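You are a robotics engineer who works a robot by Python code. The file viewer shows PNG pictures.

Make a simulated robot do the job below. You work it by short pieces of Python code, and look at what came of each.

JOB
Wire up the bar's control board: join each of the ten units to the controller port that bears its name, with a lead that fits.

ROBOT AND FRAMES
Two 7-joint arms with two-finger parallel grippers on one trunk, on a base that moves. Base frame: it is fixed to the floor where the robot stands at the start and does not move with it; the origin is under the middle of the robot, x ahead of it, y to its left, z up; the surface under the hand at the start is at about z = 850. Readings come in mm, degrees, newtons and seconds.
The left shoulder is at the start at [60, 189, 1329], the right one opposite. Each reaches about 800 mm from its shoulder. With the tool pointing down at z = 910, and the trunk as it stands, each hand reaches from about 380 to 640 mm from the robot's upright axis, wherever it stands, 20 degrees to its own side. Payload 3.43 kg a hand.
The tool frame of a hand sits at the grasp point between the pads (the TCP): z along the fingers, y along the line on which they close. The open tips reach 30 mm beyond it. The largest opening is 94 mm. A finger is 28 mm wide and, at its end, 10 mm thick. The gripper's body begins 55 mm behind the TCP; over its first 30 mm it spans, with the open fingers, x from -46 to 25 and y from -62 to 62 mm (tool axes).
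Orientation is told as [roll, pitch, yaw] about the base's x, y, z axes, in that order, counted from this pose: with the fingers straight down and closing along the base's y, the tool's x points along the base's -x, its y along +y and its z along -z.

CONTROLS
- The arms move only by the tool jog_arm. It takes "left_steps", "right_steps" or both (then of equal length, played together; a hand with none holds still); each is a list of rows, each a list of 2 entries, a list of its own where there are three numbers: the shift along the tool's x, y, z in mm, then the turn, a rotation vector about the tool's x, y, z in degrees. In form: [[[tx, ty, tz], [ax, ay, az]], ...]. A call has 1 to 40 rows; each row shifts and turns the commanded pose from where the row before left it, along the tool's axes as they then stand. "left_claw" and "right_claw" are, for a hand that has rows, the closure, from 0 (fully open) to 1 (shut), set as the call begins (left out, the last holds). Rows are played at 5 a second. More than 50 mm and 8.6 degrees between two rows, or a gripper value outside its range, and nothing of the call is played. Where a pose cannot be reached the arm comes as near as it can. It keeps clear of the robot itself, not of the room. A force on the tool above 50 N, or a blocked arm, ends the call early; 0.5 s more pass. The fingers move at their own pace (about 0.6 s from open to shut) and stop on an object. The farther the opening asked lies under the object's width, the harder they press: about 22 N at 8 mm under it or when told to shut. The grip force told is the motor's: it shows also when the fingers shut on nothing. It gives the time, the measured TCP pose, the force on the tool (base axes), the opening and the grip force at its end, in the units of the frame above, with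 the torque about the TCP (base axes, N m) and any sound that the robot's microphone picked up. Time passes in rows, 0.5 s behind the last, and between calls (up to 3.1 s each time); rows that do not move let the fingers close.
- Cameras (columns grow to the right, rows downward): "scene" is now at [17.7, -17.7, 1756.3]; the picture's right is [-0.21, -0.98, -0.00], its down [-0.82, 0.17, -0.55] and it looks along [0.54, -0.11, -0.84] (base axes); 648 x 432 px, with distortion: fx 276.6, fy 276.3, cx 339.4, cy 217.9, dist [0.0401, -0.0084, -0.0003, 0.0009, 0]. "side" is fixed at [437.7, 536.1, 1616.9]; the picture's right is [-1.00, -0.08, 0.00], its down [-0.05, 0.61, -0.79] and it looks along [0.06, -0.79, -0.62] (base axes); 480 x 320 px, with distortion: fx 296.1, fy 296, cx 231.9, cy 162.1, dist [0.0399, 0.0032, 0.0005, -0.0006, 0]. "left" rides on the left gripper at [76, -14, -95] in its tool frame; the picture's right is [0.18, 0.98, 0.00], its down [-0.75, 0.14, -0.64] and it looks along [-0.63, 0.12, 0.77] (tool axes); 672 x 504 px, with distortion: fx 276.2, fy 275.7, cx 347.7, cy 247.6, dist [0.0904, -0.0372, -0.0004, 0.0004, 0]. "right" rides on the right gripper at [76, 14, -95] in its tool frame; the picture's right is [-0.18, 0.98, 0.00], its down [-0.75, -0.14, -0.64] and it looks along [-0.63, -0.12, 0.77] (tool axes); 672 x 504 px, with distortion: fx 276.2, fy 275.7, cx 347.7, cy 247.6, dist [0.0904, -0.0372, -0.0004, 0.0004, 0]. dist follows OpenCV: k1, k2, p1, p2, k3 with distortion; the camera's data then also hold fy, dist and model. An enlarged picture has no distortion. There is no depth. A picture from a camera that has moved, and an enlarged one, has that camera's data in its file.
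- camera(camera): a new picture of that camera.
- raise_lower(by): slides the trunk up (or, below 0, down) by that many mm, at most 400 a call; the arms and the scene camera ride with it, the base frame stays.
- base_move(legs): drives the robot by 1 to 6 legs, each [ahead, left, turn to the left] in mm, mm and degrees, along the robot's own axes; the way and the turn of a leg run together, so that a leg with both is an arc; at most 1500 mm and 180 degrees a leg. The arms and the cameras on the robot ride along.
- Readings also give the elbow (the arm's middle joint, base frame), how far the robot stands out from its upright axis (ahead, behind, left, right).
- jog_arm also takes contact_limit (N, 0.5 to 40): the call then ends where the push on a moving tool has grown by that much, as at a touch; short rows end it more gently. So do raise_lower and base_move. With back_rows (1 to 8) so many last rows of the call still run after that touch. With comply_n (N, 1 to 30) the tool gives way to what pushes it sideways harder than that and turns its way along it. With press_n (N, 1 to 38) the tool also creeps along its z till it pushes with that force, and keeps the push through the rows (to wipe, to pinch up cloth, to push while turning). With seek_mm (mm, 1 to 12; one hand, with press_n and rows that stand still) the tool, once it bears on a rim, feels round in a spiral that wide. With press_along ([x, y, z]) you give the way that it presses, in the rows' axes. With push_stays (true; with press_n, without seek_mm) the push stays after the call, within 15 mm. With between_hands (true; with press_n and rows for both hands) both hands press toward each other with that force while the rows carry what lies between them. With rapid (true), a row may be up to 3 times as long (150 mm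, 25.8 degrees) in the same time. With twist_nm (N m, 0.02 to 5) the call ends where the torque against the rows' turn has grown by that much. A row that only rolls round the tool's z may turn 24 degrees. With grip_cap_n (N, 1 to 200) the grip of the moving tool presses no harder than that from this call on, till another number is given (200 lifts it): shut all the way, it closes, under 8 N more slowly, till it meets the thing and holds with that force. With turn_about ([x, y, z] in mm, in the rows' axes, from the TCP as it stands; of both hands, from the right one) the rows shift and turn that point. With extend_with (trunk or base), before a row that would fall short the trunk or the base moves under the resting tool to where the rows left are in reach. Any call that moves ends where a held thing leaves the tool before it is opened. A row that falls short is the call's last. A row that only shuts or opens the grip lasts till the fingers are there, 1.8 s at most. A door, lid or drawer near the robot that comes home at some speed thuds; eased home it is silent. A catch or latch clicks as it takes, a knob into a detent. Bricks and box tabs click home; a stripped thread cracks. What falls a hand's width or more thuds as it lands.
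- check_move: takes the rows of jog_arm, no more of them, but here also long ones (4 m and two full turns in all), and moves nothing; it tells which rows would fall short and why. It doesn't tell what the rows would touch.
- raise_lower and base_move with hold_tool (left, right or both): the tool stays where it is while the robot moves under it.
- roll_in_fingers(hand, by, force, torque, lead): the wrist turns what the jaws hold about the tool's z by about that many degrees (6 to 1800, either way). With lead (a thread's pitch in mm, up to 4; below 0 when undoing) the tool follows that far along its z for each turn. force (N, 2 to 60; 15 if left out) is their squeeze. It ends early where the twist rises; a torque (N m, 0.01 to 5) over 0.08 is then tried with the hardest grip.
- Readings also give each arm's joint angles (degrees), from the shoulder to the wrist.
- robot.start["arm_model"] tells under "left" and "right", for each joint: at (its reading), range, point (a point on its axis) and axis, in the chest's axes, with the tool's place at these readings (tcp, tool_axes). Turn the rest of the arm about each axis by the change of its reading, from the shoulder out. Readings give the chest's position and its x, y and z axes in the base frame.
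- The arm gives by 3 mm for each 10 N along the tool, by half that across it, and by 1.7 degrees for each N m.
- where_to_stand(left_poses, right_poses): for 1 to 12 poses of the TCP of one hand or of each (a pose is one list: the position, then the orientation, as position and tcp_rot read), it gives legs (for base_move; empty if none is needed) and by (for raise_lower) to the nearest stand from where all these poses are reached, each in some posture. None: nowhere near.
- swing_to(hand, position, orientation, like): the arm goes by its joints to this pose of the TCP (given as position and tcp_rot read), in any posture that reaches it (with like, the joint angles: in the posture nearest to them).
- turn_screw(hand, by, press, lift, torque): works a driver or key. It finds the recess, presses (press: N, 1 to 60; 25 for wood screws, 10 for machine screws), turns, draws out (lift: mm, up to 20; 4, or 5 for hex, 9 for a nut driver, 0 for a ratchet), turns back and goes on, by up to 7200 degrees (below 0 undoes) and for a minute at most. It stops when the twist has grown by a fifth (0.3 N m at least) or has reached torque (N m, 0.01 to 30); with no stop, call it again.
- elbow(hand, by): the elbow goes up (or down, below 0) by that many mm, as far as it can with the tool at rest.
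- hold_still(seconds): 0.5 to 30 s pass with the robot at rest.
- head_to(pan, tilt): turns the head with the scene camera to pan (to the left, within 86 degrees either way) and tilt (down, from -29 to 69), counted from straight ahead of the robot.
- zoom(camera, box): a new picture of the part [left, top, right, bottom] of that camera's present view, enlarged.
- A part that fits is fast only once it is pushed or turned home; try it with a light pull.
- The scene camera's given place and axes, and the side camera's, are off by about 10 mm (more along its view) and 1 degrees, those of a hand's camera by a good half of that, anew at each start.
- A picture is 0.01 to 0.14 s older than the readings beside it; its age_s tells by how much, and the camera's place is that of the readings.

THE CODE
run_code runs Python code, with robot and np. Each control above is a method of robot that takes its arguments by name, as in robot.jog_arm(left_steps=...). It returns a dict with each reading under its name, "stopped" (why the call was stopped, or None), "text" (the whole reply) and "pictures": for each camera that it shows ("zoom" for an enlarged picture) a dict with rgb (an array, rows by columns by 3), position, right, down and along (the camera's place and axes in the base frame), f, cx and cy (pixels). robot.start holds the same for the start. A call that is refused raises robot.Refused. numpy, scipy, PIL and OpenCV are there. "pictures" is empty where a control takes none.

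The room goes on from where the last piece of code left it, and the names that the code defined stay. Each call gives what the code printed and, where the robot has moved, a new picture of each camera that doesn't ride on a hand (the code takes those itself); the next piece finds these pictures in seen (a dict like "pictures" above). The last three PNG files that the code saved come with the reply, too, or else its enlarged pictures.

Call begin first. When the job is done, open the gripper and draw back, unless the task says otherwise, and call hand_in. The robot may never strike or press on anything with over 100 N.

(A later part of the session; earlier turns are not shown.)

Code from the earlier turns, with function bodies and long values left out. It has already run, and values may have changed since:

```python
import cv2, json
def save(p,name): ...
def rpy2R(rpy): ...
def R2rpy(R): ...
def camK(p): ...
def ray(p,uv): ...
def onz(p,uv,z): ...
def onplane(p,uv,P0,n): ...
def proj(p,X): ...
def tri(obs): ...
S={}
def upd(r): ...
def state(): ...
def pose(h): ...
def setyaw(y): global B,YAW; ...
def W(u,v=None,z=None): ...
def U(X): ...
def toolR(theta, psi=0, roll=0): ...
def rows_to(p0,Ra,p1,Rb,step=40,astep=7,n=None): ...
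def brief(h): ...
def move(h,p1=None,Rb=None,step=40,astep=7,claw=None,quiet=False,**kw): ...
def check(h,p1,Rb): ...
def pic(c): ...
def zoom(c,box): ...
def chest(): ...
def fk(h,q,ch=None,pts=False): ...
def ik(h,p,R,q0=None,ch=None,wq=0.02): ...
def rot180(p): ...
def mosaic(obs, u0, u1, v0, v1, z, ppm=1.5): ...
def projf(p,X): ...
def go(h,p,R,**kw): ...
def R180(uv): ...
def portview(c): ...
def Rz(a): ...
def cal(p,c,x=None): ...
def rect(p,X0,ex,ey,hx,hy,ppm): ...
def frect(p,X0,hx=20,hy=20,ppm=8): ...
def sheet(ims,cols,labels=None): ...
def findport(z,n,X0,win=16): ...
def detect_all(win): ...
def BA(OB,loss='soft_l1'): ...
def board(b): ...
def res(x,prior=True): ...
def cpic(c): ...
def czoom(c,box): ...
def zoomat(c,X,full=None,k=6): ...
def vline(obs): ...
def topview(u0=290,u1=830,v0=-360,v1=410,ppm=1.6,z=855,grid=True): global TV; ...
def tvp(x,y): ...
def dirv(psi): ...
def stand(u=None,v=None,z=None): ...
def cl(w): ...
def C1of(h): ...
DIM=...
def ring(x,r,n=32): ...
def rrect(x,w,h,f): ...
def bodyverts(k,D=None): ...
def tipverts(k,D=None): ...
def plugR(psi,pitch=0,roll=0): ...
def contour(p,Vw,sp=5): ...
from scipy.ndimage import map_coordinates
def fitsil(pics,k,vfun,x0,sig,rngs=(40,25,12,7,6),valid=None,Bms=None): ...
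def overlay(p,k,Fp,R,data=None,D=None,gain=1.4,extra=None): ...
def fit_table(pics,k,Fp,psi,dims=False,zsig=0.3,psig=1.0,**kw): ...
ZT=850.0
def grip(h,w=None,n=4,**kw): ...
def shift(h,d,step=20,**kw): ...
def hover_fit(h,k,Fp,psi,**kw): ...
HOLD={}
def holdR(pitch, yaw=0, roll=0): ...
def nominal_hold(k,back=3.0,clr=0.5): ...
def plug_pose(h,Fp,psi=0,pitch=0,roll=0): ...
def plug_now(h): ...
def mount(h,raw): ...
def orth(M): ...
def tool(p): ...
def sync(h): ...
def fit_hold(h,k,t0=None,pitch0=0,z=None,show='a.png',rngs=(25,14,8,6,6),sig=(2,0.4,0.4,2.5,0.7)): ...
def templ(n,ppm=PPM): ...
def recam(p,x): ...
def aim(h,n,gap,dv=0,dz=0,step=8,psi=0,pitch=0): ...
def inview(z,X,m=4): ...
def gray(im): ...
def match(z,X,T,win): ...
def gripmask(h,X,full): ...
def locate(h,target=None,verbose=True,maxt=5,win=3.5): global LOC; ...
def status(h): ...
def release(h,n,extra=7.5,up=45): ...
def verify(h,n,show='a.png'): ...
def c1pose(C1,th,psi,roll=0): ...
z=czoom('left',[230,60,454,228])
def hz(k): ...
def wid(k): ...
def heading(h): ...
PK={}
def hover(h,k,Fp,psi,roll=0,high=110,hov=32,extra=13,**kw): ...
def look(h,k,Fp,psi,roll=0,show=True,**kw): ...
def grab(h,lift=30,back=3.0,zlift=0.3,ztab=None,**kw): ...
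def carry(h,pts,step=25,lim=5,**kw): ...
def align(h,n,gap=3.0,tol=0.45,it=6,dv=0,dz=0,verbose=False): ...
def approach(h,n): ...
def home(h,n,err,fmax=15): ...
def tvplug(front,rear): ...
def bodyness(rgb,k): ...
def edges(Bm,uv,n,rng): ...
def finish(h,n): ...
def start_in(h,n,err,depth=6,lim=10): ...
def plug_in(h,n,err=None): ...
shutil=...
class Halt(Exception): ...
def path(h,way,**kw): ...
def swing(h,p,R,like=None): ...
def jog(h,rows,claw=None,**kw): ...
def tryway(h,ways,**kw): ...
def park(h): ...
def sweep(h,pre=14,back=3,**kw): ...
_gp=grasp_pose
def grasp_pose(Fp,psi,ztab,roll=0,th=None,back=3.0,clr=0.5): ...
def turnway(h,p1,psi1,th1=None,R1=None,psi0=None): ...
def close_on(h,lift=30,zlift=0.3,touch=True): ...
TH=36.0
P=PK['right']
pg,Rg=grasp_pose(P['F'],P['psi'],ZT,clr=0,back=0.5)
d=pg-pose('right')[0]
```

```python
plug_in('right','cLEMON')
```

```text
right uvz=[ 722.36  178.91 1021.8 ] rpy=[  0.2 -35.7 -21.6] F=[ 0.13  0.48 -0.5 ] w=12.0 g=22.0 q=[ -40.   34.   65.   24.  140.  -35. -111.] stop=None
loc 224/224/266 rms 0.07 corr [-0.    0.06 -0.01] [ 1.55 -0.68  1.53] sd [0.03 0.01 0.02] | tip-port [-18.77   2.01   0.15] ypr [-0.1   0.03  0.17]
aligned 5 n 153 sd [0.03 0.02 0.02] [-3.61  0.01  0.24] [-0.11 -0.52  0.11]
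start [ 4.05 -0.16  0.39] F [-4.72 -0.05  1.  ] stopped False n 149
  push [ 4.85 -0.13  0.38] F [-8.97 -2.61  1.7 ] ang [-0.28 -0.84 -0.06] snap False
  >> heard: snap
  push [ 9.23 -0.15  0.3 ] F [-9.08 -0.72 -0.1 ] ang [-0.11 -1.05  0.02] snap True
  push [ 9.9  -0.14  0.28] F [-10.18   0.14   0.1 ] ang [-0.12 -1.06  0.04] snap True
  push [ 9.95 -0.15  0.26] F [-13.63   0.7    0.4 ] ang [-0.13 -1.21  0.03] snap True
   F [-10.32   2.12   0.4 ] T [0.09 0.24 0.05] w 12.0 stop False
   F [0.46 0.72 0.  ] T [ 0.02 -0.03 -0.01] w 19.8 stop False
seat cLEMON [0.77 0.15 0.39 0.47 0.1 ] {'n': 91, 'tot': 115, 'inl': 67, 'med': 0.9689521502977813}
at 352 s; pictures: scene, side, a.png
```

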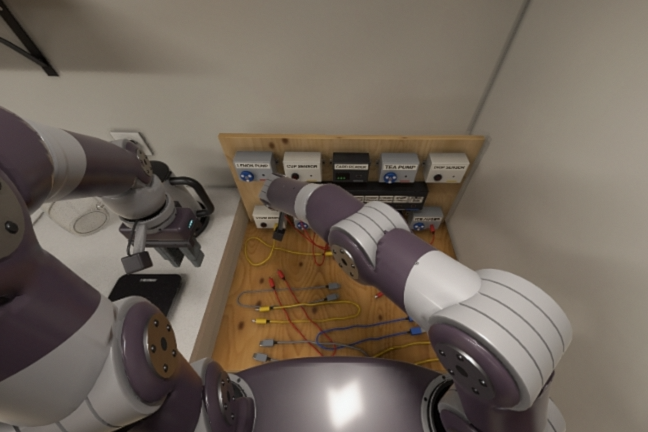

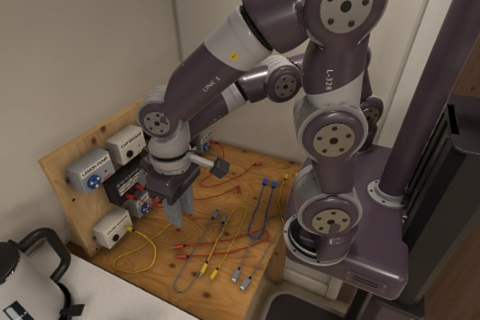

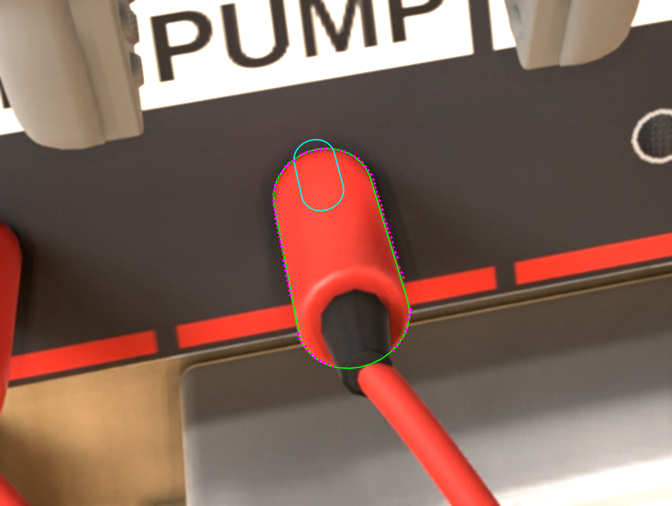

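```python
TH=27.0
park('right')
M=topview(420,830,-300,400,1.8); save(M,'b.png')
```

```text
right uvz=[ 589.45   54.67 1089.4 ] rpy=[  0.6 -35.4 -21.7] F=[-0.46  0.35  1.3 ] w=32.7 g=0.1 q=[-38. -19.  78.  80. 119. -24. -88.] stop=None
right uvz=[ 540.76  -61.25 1166.  ] rpy=[ -0.1   0.1 -21.8] F=[-0.35  0.07 -0.6 ] w=32.7 g=0.0 q=[-14.   5.  16. 113.  -0.  46.  14.] stop=None
right uvz=[ 482.21 -216.64 1206.6 ] rpy=[  0.   -0.2 -21.6] F=[-0.04 -0.45  0.3 ] w=32.7 g=0.0 q=[ 18.  -8.  13. 123.   0.  52. -17.] stop=None
at 359 s; pictures: scene, side, b.png
```

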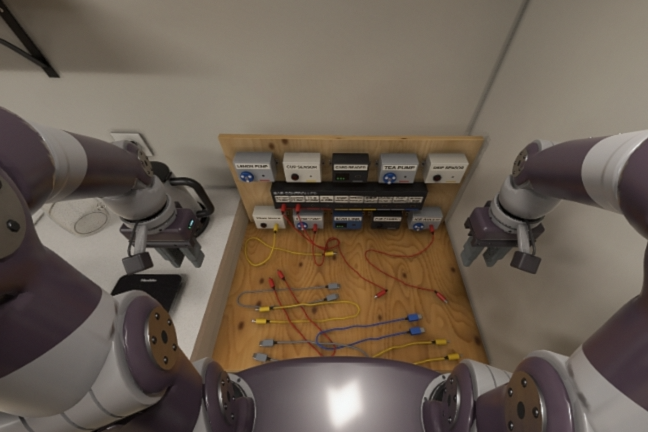

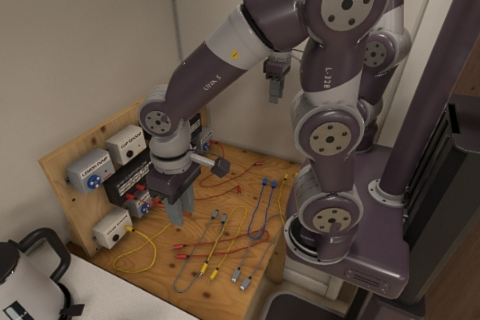

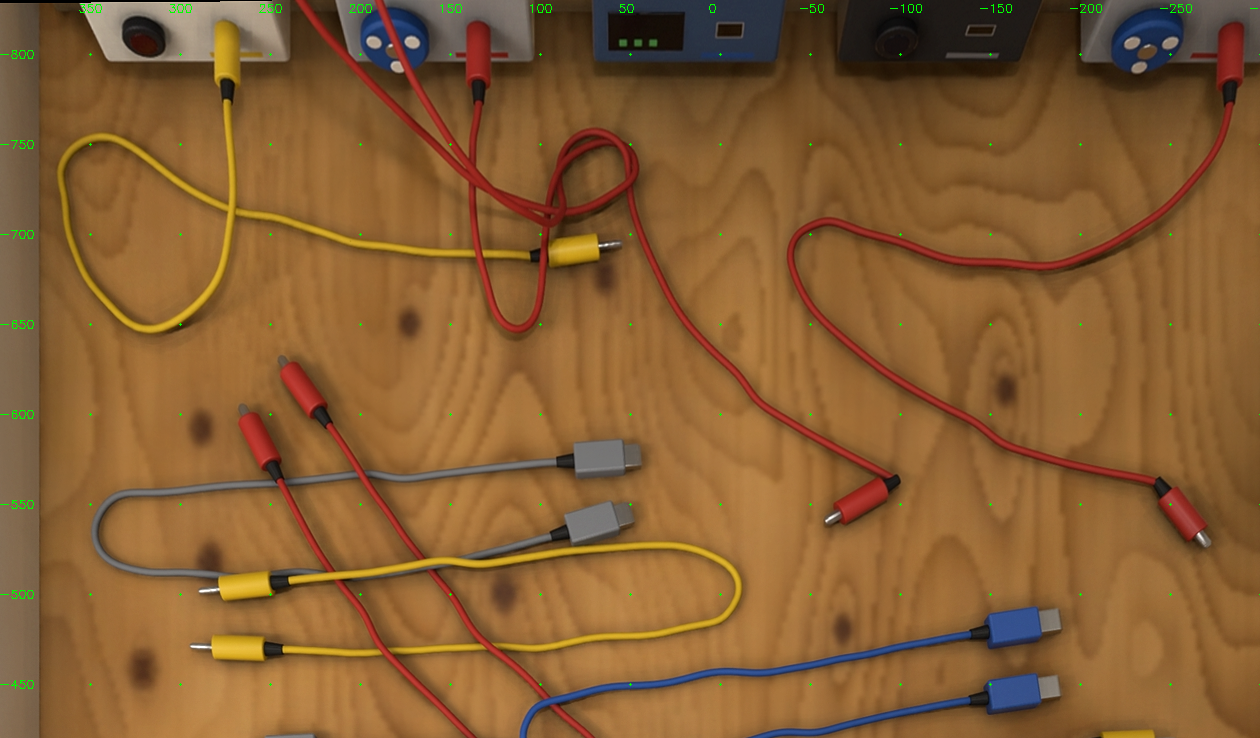

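```python
def put(h,u,v,psi,up=60):
    k=HOLD[h]['k']; zc=ZT+hz(k)
    path(h,[plug_pose(h,W(u,v,zc+12),psi)],step=15,contact_limit=6); sync(h)
    p,R=plug_pose(h,W(u,v,zc+4),psi); move(h,p,R,step=4,quiet=True,contact_limit=6)
    if not S['stopped']: shift(h,[0,0,-9],step=1,contact_limit=3)
    sync(h); F,Rp=plug_now(h); print('put at',U(F)); grip(h,wid(k)+11,n=3); HOLD.pop(h)
    shift(h,[0,0,up],step=15); return F
Fp,psi=tvplug((842,514),(884,490)); print(U(Fp),psi)
hover('right','red',Fp,psi,extra=11)
if grab('right',back=-13):
    carry('right',[(560,-60,905,80),(575,-50,910,35),(585,-45,910,-10),(585,-45,905,-55),(560,-60,890,-100)])
    Fq=put('right',545,-75,-110,up=32); look('right','red',Fq,-110)
```

```text
[544.44 -67.78 855.  ] 119.74488129694231
right uvz=[560.89 -88.74 909.5 ] rpy=[  0.2 -27.1  97.6] F=[-1.21  0.06 -0.2 ] w=23.9 g=0.0 q=[   5.   42.   36.   86.   37.   38. -159.] stop=None
fit [543.46 -64.45  -0.13 120.27  -0.23] {'n': 80, 'tot': 97, 'inl': 80, 'med': 0.34383859140308987}
right uvz=[551.8 -77.3 901.3] rpy=[ -0.1 -26.8  98.8] F=[ 0.56  0.76 -0.2 ] w=23.9 g=0.1 q=[   3.   42.   38.   86.   40.   36. -161.] stop=None err 3.4mm 0.3deg
fit [543.44 -64.78  -0.01 120.29  -0.14] {'n': 90, 'tot': 108, 'inl': 89, 'med': 0.32336157304217006}
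  >> stopped in row 6 (right hand): touch
touch True [550.8  -75.9  849.72]
hold vs nominal (axial,lat,up) [-14.91   1.     0.47] pitch,yaw,roll [-0.38  0.3  -0.  ] {'n': 122, 'tot': 159, 'inl': 116, 'med': 0.32722073244129335}
grip 11.9 21.9 [-0.17  0.15 -0.4 ]
hold vs nominal (axial,lat,up) [-15.14  -0.34   0.51] pitch,yaw,roll [ 0.1  -0.19 -0.  ] {'n': 81, 'tot': 160, 'inl': 74, 'med': 0.4571821116239578}
CHECK: right hand would fall short: row 19, 20, 21, 22, 23, 24, 25 (row 19: joint 3, 5 at its end (1 is at the shoulder); short by 2.0 mm and 3.0 degrees; another posture of the arm reaches the last pose; with extend_with the robot looks for a place from which the rows are in reach)
Traceback (most recent call last):
  File "code71", line 12, in <module>
    carry('right',[(560,-60,905,80),(575,-50,910,35),(585,-45,910,-10),(585,-45,905,-55),(560,-60,890,-100)])
    ~~~~~^^^^^^^^^^^^^^^^^^^^^^^^^^^^^^^^^^^^^^^^^^^^^^^^^^^^^^^^^^^^^^^^^^^^^^^^^^^^^^^^^^^^^^^^^^^^^^^^^^^^
  File "code49", line 5, in carry
    return path(h,way,step=step,contact_limit=lim,**kw)
  File "code62", line 6, in path
    if not _path(h,way,**kw): raise Halt('path failed')
                              ^^^^^^^^^^^^^^^^^^^^^^^^^
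Halt: path failed
at 372 s; pictures: scene, side, a.png
```

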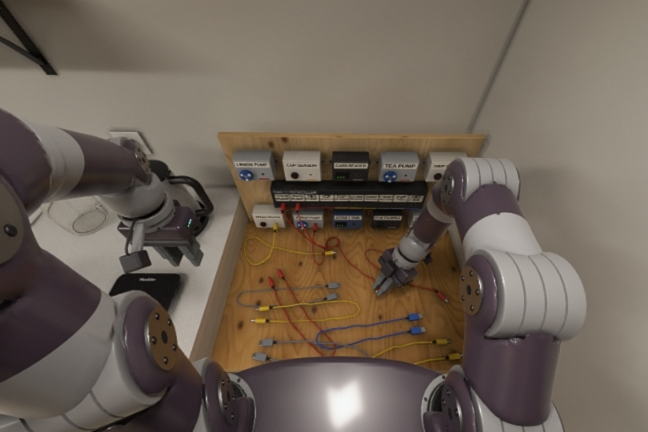

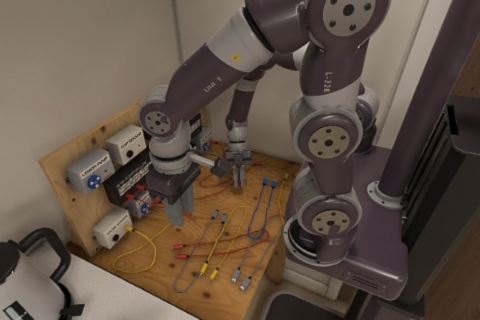

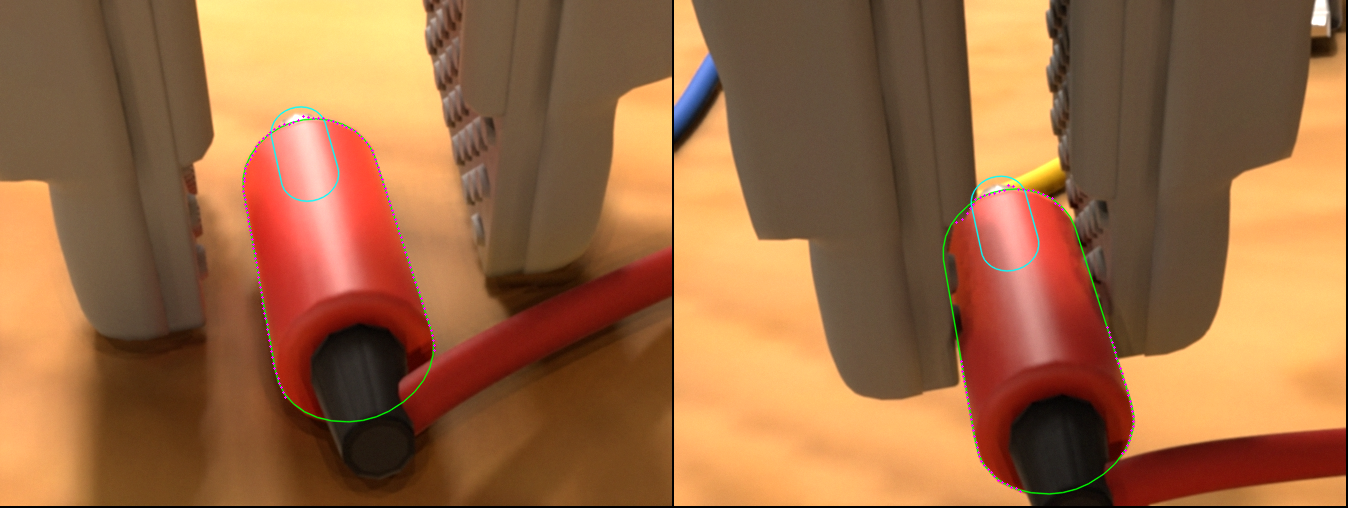

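```python
def carry(h,pts,step=25,lim=5,pits=(0,-12,-24),**kw):
    ways=[]
    for pit in pits:
        ways.append([plug_pose(h,W(u,v,z),ps,pit if i<len(pts)-1 else 0) for i,(u,v,z,ps) in enumerate(pts)])
    return tryway(h,ways,step=step,contact_limit=lim,**kw)
def tryway(h,ways,**kw):
    for w in ways:
        for st,ast in ((kw.get('step',30),kw.get('astep',6)),(48,8.4)):
            p0,Ra=pose(h); rows=[]
            for p,R in w: rows+=rows_to(p0,Ra,np.array(p,float),R,st,ast); p0,Ra=np.array(p,float),R
            if len(rows)<=40: break
        t=robot.check_move(**{h+'_steps':rows[:40]})['text']
        if 'every row is in reach' in t: return path(h,w,**kw)
        print('  no:',t[:150])
    raise Halt('no way')
carry('right',[(555,-60,915,80),(565,-50,925,35),(570,-45,925,-10),(565,-50,920,-55),(550,-70,895,-100)],pits=(-24,))
Fq=put('right',540,-80,-110,up=32); look('right','red',Fq,-110)
```

```text
right uvz=[553.08 -57.3  923.6 ] rpy=[   0.   -26.5 -121.5] F=[0.58 0.45 0.1 ] w=11.9 g=22.1 q=[-27.  47.  22.  96. -37.  37. 161.] stop=None
right uvz=[545.01 -67.3  894.7 ] rpy=[   0.   -27.2 -131.4] F=[-0.76 -1.06 -0.4 ] w=11.9 g=22.2 q=[-24.  52.  23.  92. -33.  37. 165.] stop=None
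  >> stopped in row 6 (right hand): touch
put at [540.49 -80.41 857.  ]
fit [541.58 -79.28   0.36 -88.74   0.01] {'n': 91, 'tot': 112, 'inl': 82, 'med': 0.48420846507510484}
at 388 s; pictures: scene, side, a.png
```

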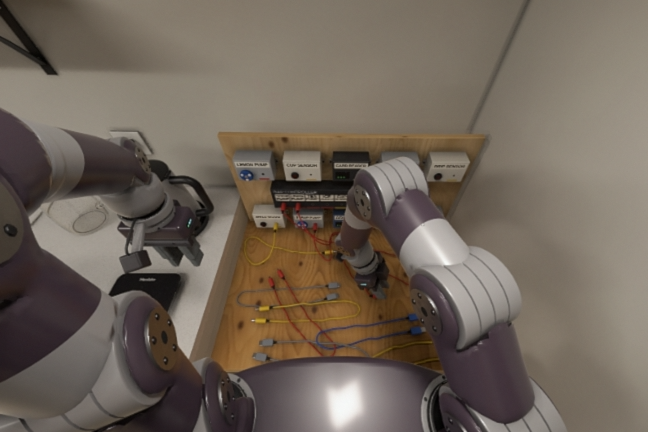

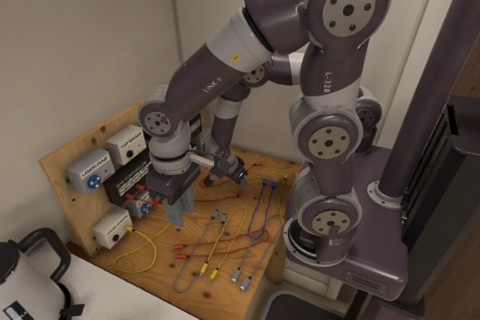

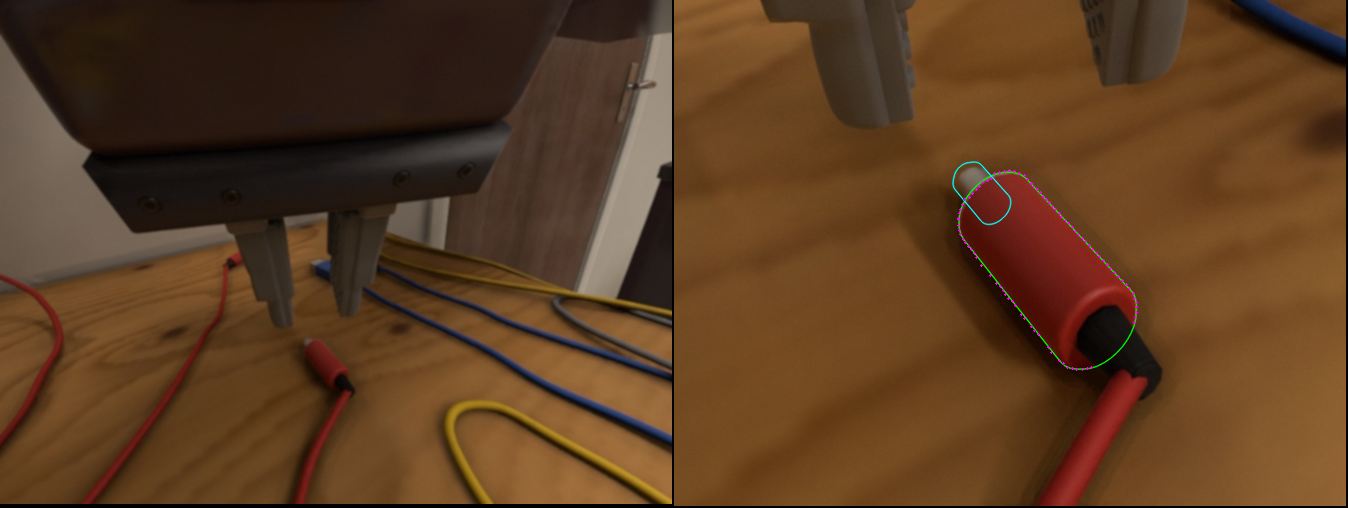

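```python
Fq,psq=PK['right']['F'],PK['right']['psi']
path('right',[(pose('right')[0]+[0,0,190],toolR(10,-100))]); park('right')
hover('left','red',Fq,psq); shutil.copy('a.png','b.png')
grab('left',back=3)
```

```text
right uvz=[ 547.68  -68.61 1106.5 ] rpy=[  -0.2   -9.8 -121.4] F=[-0.69 -0.17 -0.4 ] w=23.6 g=0.2 q=[-18.  15.  14. 114. -13.  42. 128.] stop=None
right uvz=[ 542.68  -59.3  1159.7 ] rpy=[  0.    0.1 -21.8] F=[0.17 0.39 0.2 ] w=23.6 g=0.1 q=[-14.   8.  10. 116.   0.  46.  14.] stop=None
right uvz=[ 480.7  -217.99 1201.3 ] rpy=[  0.4  -0.1 -21.8] F=[-1.02 -0.41 -0.7 ] w=23.6 g=0.1 q=[ 18.  -5.   8. 125.   0.  52. -18.] stop=None
left uvz=[541.6  -51.76 915.4 ] rpy=[   0.   -26.8 -110.3] F=[-0.48  0.67  0.3 ] w=25.8 g=0.0 q=[ -33.   28.   61.   69.   75.   23. -127.] stop=None
fit [543.15 -79.06   0.39 -88.76   0.12] {'n': 91, 'tot': 102, 'inl': 90, 'med': 0.620986240933036}
fit [543.03 -79.11   0.29 -88.56  -0.11] {'n': 88, 'tot': 99, 'inl': 88, 'med': 0.4543458229518599}
  >> stopped in row 8 (left hand): touch
touch True [542.16 -50.09 850.08]
hold vs nominal (axial,lat,up) [0.02 0.75 1.53] pitch,yaw,roll [-0.56  0.02  0.  ] {'n': 127, 'tot': 146, 'inl': 126, 'med': 0.5041093001107885}
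grip 11.8 21.3 [-0.63 -0.58  0.3 ]
hold vs nominal (axial,lat,up) [-0.2  -0.35  1.23] pitch,yaw,roll [ 0.12  0.7  -0.  ] {'n': 68, 'tot': 147, 'inl': 64, 'med': 0.3993469362720119}
at 405 s; pictures: scene, side, b.png, a.png
```

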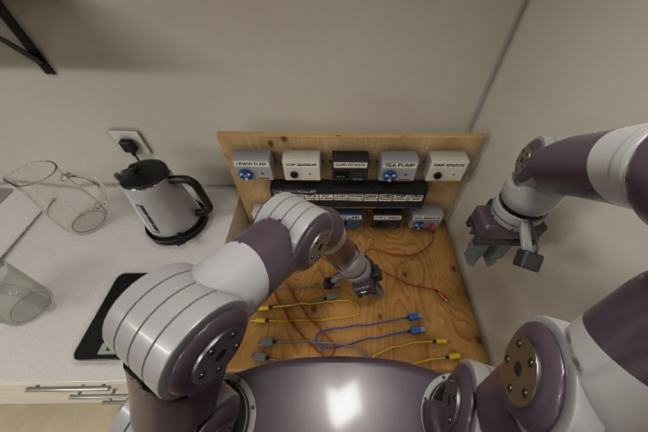

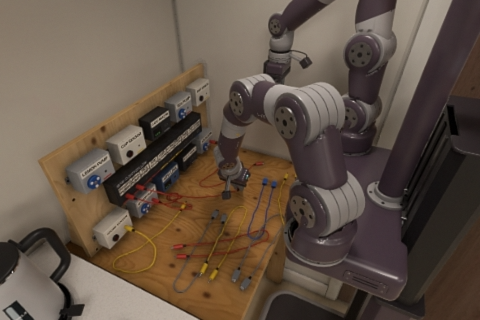

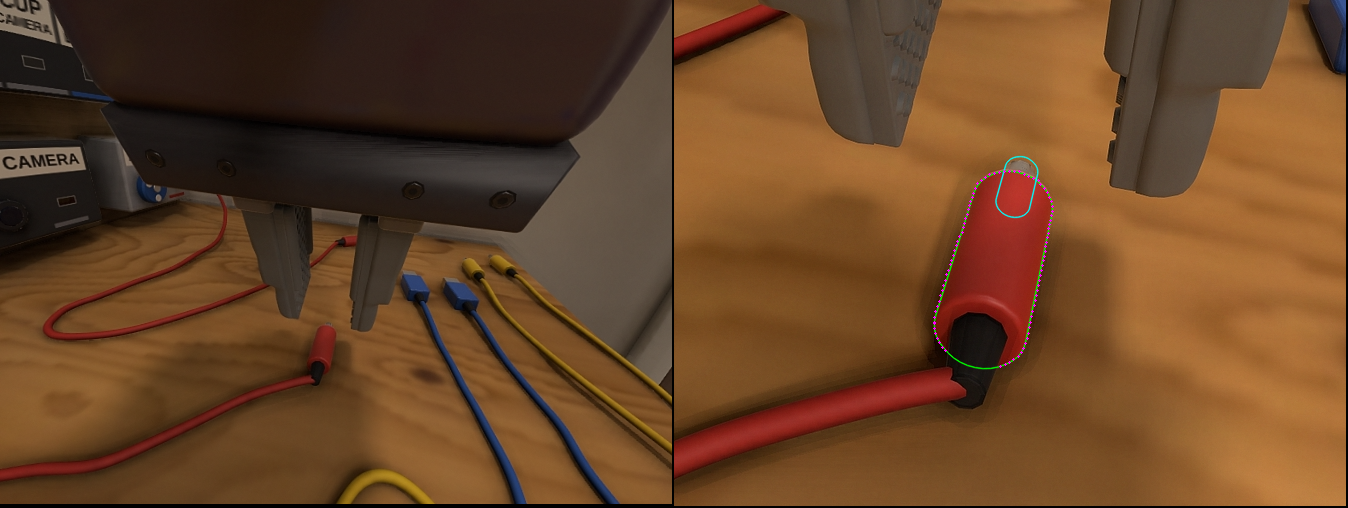

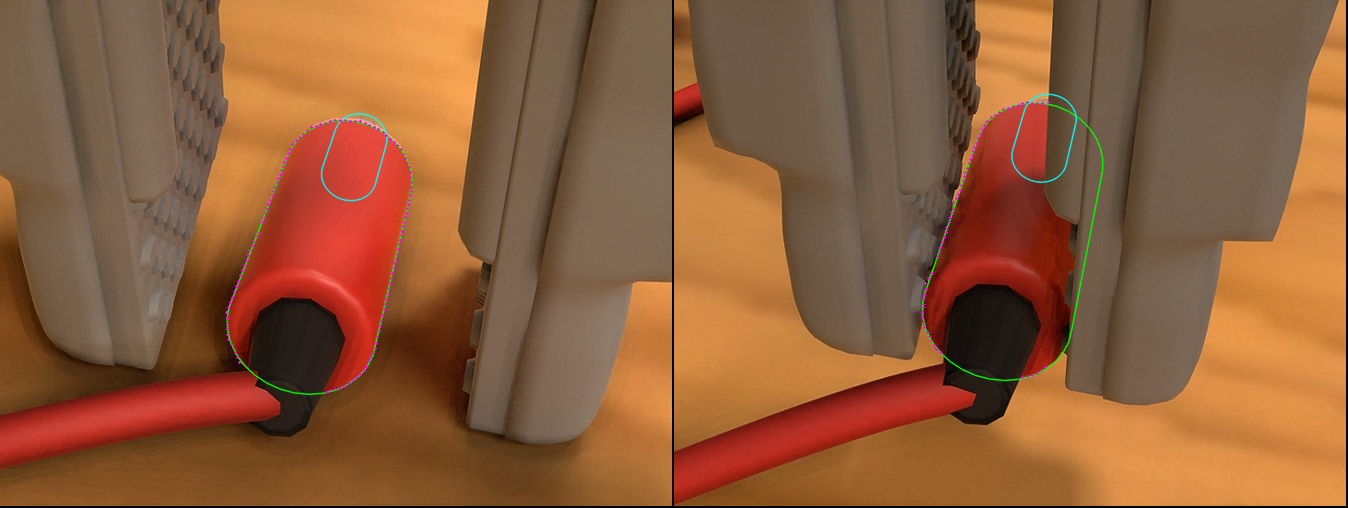

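```python
carry('left',[(570,-10,950,-65),(620,120,1040,-30),(690,250,1118,0)])
status('left'); save(rot180(cpic('left')),'b.png'); save(czoom('side',[60,90,280,290]),'a.png')
```

```text
left uvz=[ 658.86  249.49 1141.9 ] rpy=[ -0.3 -26.8 -22.5] F=[0.69 0.71 0.9 ] w=11.8 g=22.0 q=[  2.  26. -12. 128.   7.  12. -10.] stop=None
   F [0.69 0.71 0.9 ] T [-0.01 -0.01  0.01] w 11.8 stop False
at 422 s; pictures: scene, side, b.png, a.png
```

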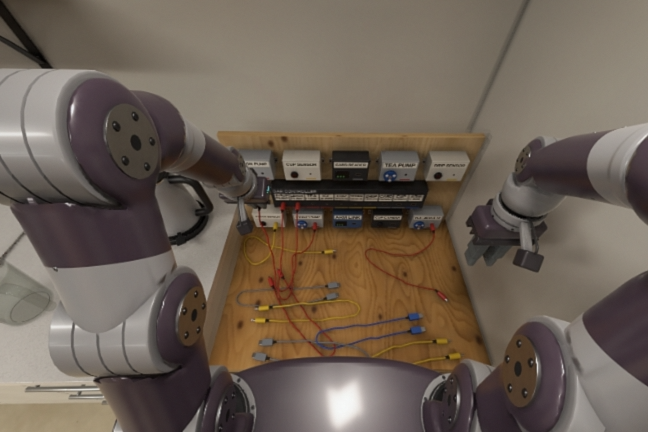

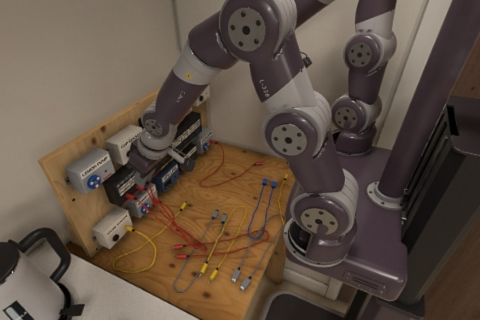

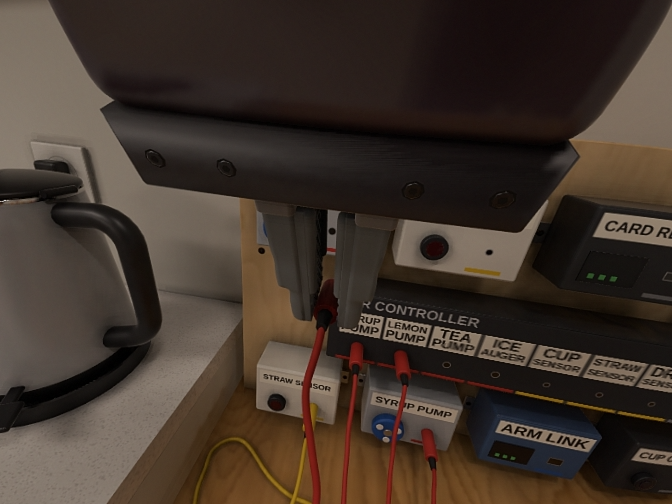

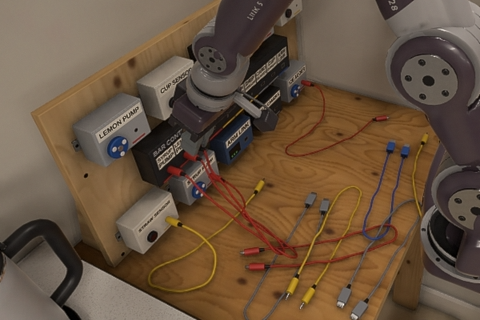

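```python
plug_in('left','uLEMON')
```

```text
left uvz=[ 727.52  263.88 1149.6 ] rpy=[ -0.2 -27.2 -22.7] F=[-0.22 -0.52 -0.8 ] w=11.8 g=21.9 q=[  4.  35. -13. 112.   7.  20. -10.] stop=None
loc 163/164/178 rms 0.06 corr [ 0.1  -0.01  0.05] [-1.41 -0.05  0.52] sd [0.07 0.03 0.04] | tip-port [-15.7    0.21   3.3 ] ypr [-0.16  0.38 -0.15]
aligned 3 n 145 sd [0.07 0.03 0.04] [-2.24  0.01 -0.09] [0.28 0.07 0.36]
start [ 2.77  0.36 -0.25] F [-4.77  0.89 -0.6 ] stopped False n 140
  push [ 4.65  0.34 -0.24] F [-8.82  1.32  1.3 ] ang [ 0.31 -0.38  0.36] snap False
  >> heard: snap
  push [ 8.17  0.33 -0.17] F [-8.58  0.99  0.7 ] ang [ 0.29 -0.53  0.36] snap True
  push [ 9.4   0.32 -0.17] F [-9.8   0.28  1.2 ] ang [ 0.28 -0.64  0.35] snap True
  push [ 9.41  0.32 -0.18] F [-10.6   0.4   0.1] ang [ 0.29 -0.77  0.35] snap True
  push [ 9.49  0.32 -0.2 ] F [-15.34   0.66  -0.4 ] ang [ 0.3  -0.86  0.34] snap True
   F [-9.8   1.36  2.4 ] T [0.   0.26 0.08] w 11.8 stop False
   F [ 0.93  0.37 -0.2 ] T [0.03 0.03 0.01] w 19.7 stop False
seat uLEMON [ 0.34  0.1   0.31 -0.2   0.47] {'n': 96, 'tot': 118, 'inl': 96, 'med': 0.506745982079914}
at 441 s; pictures: scene, side, a.png
```

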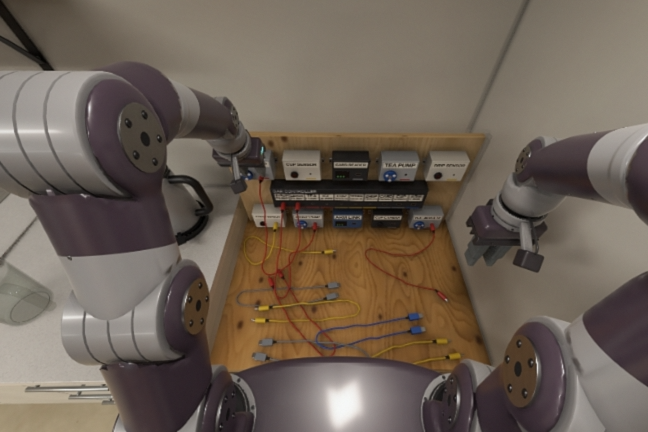

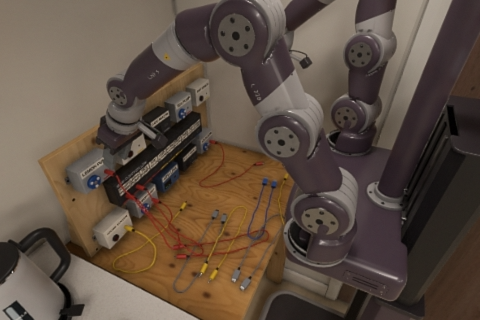

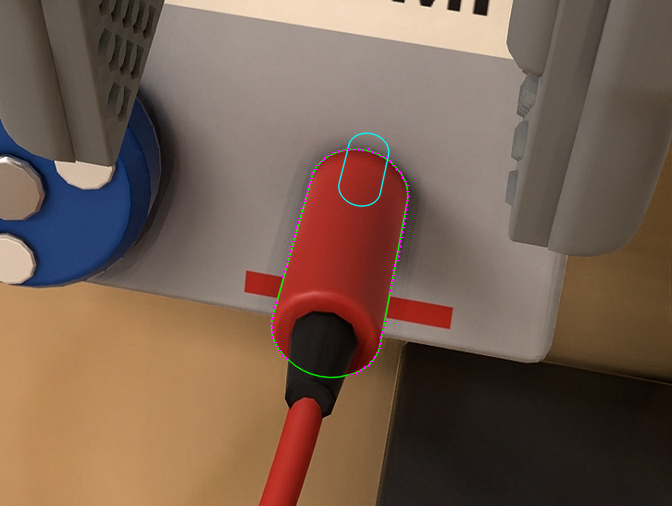

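```python
park('left')
M=topview(420,830,-300,400,1.8); save(M,'b.png')
```

```text
left uvz=[ 590.48  238.99 1194.1 ] rpy=[  0.6 -26.7 -22.3] F=[-0.54  0.54  0.2 ] w=32.9 g=0.0 q=[ -0.   8. -10. 137.  -1.  18.   1.] stop=None
left uvz=[ 481.13  340.26 1199.2 ] rpy=[  0.   -0.1 -21.6] F=[ 0.19  1.15 -0.6 ] w=32.9 g=0.0 q=[ 22.   6. -12. 134.   0.  51. -22.] stop=None
at 444 s; pictures: scene, side, b.png
```

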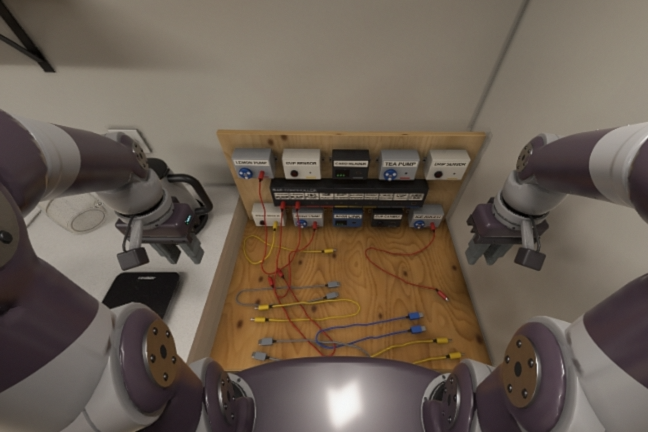

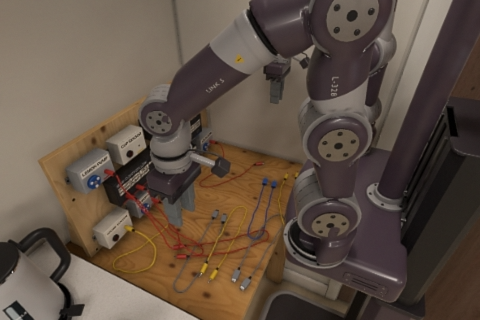

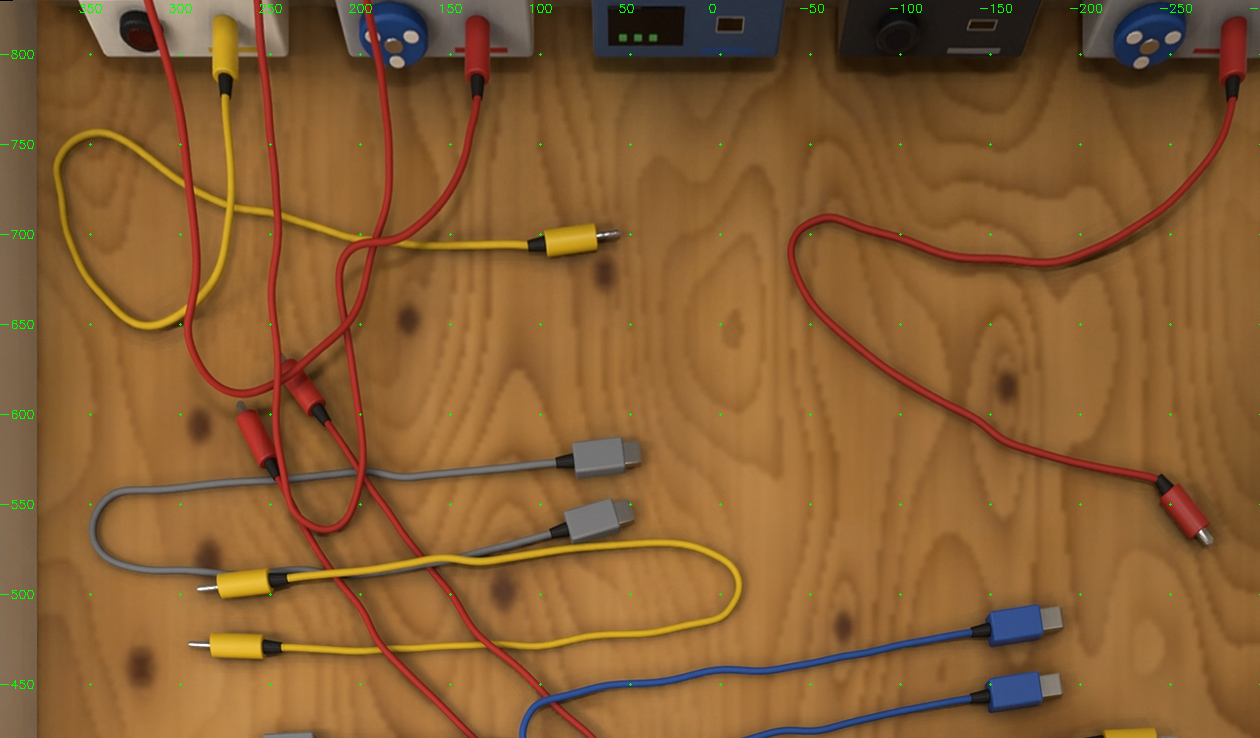

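```python
Fp,psi=tvplug((624,454),(574,459)); print(U(Fp),psi)
path('right',[(W(470,-180,1230),toolR(0))])
stand(172,25,1180)
hover('left','gry',Fp,psi,extra=8,dims=True)
z=zoomat('left',Fp,k=5); save(rot180(z),'b.png')
```

```text
[577.78  53.33 855.  ] -84.28940686250013
CHECK: right hand would fall short: row 2 (row 2: joint 6 at its end (1 is at the shoulder); short by 21.0 mm and 0.0 degrees; the last pose is in reach with the trunk moved by 50.0 mm; with extend_with the robot looks for a place from which the rows are in reach)
Traceback (most recent call last):
  File "code77", line 3, in <module>
    path('right',[(W(470,-180,1230),toolR(0))])
    ~~~~^^^^^^^^^^^^^^^^^^^^^^^^^^^^^^^^^^^^^^^
  File "code62", line 6, in path
    if not _path(h,way,**kw): raise Halt('path failed')
                              ^^^^^^^^^^^^^^^^^^^^^^^^^
Halt: path failed
at 444 s; pictures: scene, side
```

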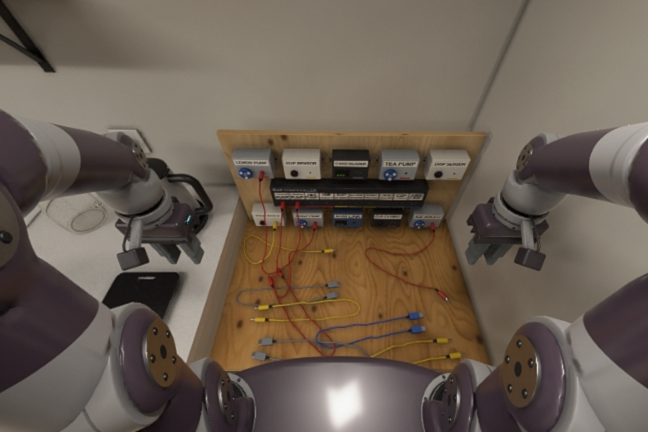

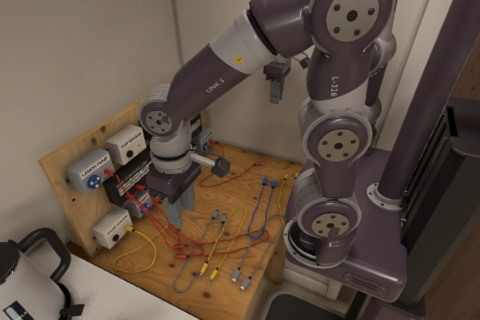

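```python
path('right',[(W(460,-180,1198),toolR(0))])
stand(172,25,1180)
hover('left','gry',Fp,psi,extra=8,dims=True)
z=zoomat('left',Fp,k=5); save(rot180(z),'b.png')
```

```text
right uvz=[ 456.7  -179.45 1196.8 ] rpy=[  0.2  -0.1 -21.5] F=[-0.2   0.24 -0.1 ] w=23.6 g=0.0 q=[ 11.  -3.  -7. 139.   0.  51. -11.] stop=None
stand [173.64  28.41   0.  ] -21.9 chest z 1180.0
left uvz=[574.31  82.33 914.1 ] rpy=[  -0.2  -27.  -106.1] F=[ 0.97 -0.8   0.4 ] w=27.5 g=0.0 q=[  -7.   30.   35.  102.   77.   27. -151.] stop=None
fit [576.84  49.38   0.01 -83.49  -0.18  16.96  10.07  31.51] {'n': 93, 'tot': 118, 'inl': 90, 'med': 0.29314079271980786}
at 452 s; pictures: scene, side, a.png, b.png
```

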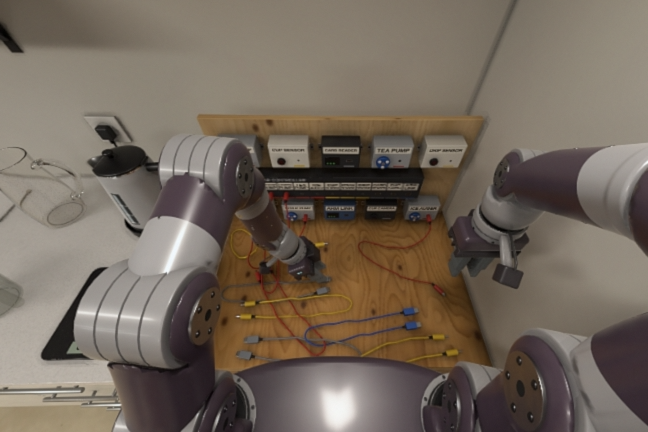

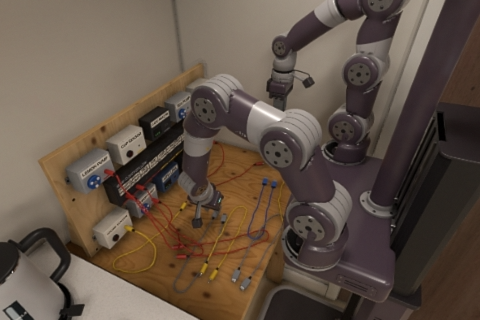

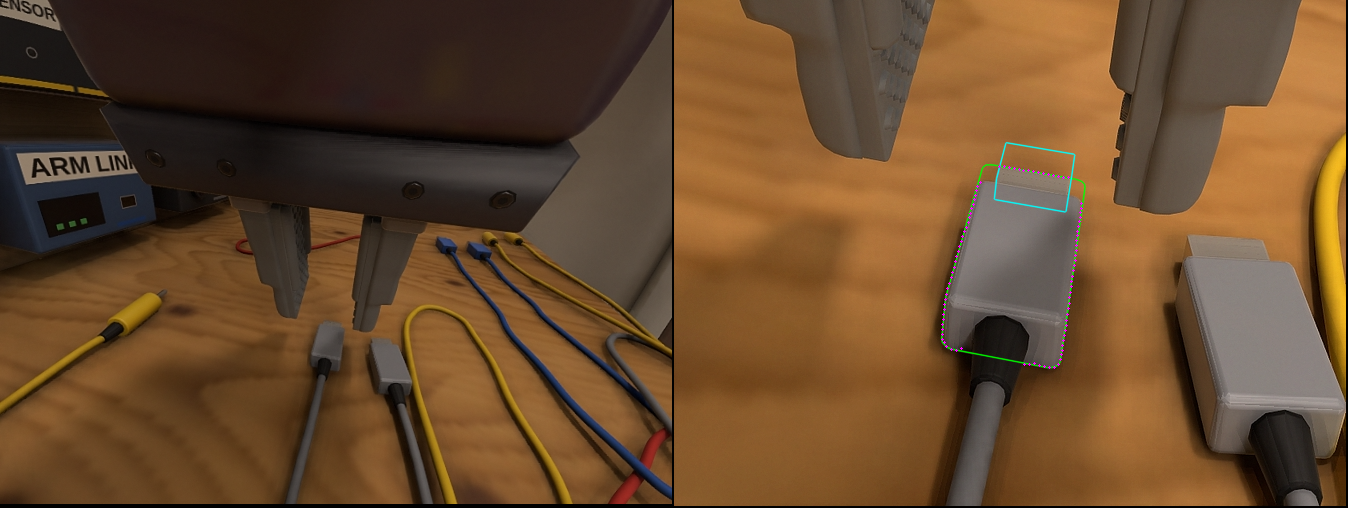

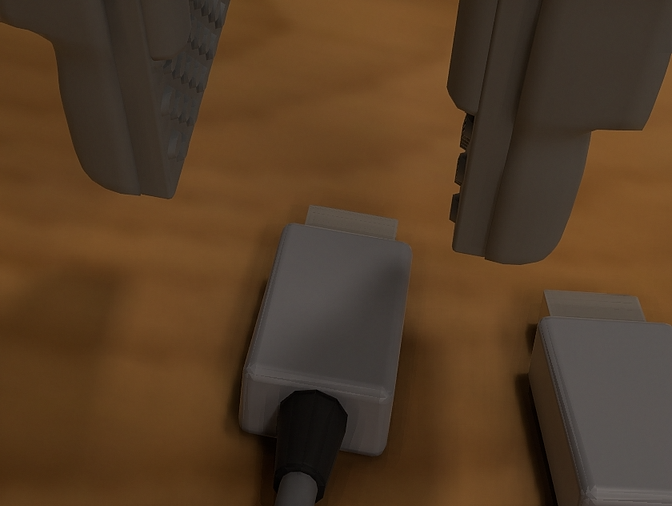

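```python
im=rot180(z).astype(float)
for nm,(x,y) in dict(top=(320,300),dark=(385,275),rear=(365,425),tip=(350,220),finger=(520,150),wood=(150,350),shadow=(240,420)).items():
    c=im[y-2:y+3,x-2:x+3].mean((0,1)); print(nm,c,(c[0]-c[2])/c[0])
GT={'v':0.19}
_bn=bodyness
def bodyness(rgb,k):
    if k!='gry': return _bn(rgb,k)
    im=cv2.GaussianBlur(rgb.astype(np.float32),(0,0),0.8)+1; r,g,b=im[...,0],im[...,1],im[...,2]
    sg=lambda x:1/(1+np.exp(-np.clip(x,-30,30)))
    return np.dstack([sg((GT['v']-(r-b)/r)/0.02)*sg((r-36)/3),im])
DIM['gry'].update(w=17,h=10,L=28)
F,ps,ims,x_=fit_table([z],'gry',W(576.8,53,855),-83.5,dims=True,zsig=0.05,psig=0.1)
zb_=zoomat('left',W(482,-165,857),k=6); DIM['blu'].update(w=18,h=14,L=28)
F2,ps2,ims2,x_=fit_table([zb_],'blu',W(484,-178,857),-81,dims=True,zsig=0.05,psig=0.1)
save(sheet(ims+ims2,2),'a.png')
```

```text
top [84.76 79.28 76.6 ] 0.09627182633317614
dark [62.44 57.4  54.32] 0.1300448430493273
rear [65.88 57.32 53.36] 0.1900425015179113
tip [89.2  78.72 68.64] 0.2304932735426009
finger [53.8  43.32 33.6 ] 0.3754646840148698
wood [97.52 61.6  29.36] 0.6989335520918786
shadow [45.48 33.16 21.56] 0.5259454705364995
fit [576.36  54.    -0.   -83.35  -0.    16.81  10.3   26.97] {'n': 104, 'tot': 139, 'inl': 99, 'med': 0.5210860157619778}
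fit [ 484.07 -174.89   -0.    -80.98   -0.     16.55   12.14   27.49] {'n': 47, 'tot': 75, 'inl': 45, 'med': 0.08167354486287456}
at 452 s; pictures: a.png
```

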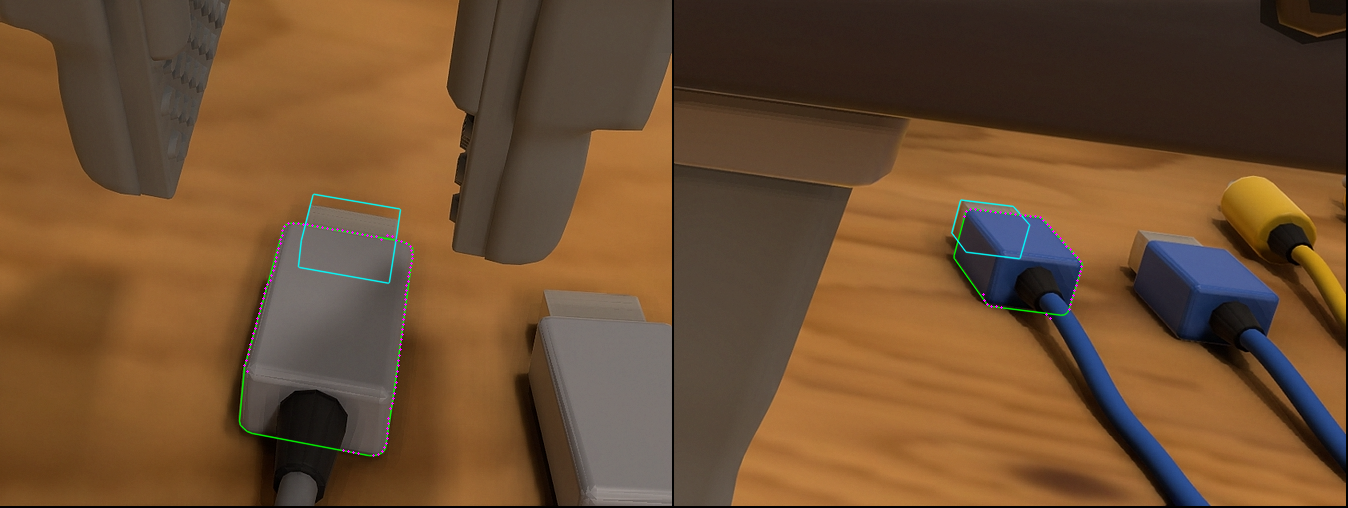

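```python
_edges=edges
MODE={'grad':False}
def edges(Bm,uv,n,rng):
    if not(MODE['grad'] and rng<=7): return _edges(Bm,uv,n,rng)
    t=np.arange(-rng-1,rng+1.01,0.5); P=uv[:,None]+t[None,:,None]*n[:,None]
    val=np.stack([map_coordinates(Bm[...,c],[P[...,1],P[...,0]],order=1,mode='constant',cval=np.nan) for c in range(1,4)],-1)
    L=np.log(val+8); Lm=L.mean(-1,keepdims=True); Fe=np.concatenate([Lm,2.5*(L-Lm)],-1)
    g=np.linalg.norm(Fe[:,2:]-Fe[:,:-2],axis=2); tt=t[1:-1]; res=np.full(len(uv),np.nan)
    for i in range(len(uv)):
        if not np.isfinite(g[i]).all(): continue
        m=int(np.argmax(g[i]*np.exp(-0.5*(tt/(rng*0.8))**2)))
        if g[i,m]<0.025 or m<2 or m>len(tt)-3: continue
        w=g[i,m-2:m+3]**2; res[i]=(tt[m-2:m+3]*w).sum()/w.sum()
    return res
MODE['grad']=True; GT['v']=0.2
F,ps,ims,x_=fit_table([z],'gry',W(576.4,54,855),-83.4,dims=True,zsig=0.05,psig=0.1)
zs_=zoomat('scene',W(576,66,855))
zs_=[q for q in TV[4] if (lambda u:60<u[0]<590 and 40<u[1]<390)(projf(q,W(576,66,855))[0])][0]
F2,ps2,ims2,x_=fit_table([zs_],'gry',W(576.4,54,855),-83.4,dims=True,zsig=0.05,psig=0.1,rngs=(10,8,4,4))
q=projf(zs_,F2)[0].astype(int)
save(sheet([ims[0],cv2.resize(np.ascontiguousarray(ims2[0][q[1]-42:q[1]+42,q[0]-72:q[0]+40]),None,fx=6,fy=6,interpolation=cv2.INTER_CUBIC)],2),'a.png')
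```

```text
fit [576.45  53.47   0.   -83.36  -0.    17.08   9.88  27.59] {'n': 140, 'tot': 140, 'inl': 132, 'med': 0.21355734946888344}
fit [577.51  54.14   0.   -83.26  -0.    16.97   9.69  27.67] {'n': 37, 'tot': 37, 'inl': 37, 'med': 0.03972229259741837}
at 452 s; pictures: a.png
```

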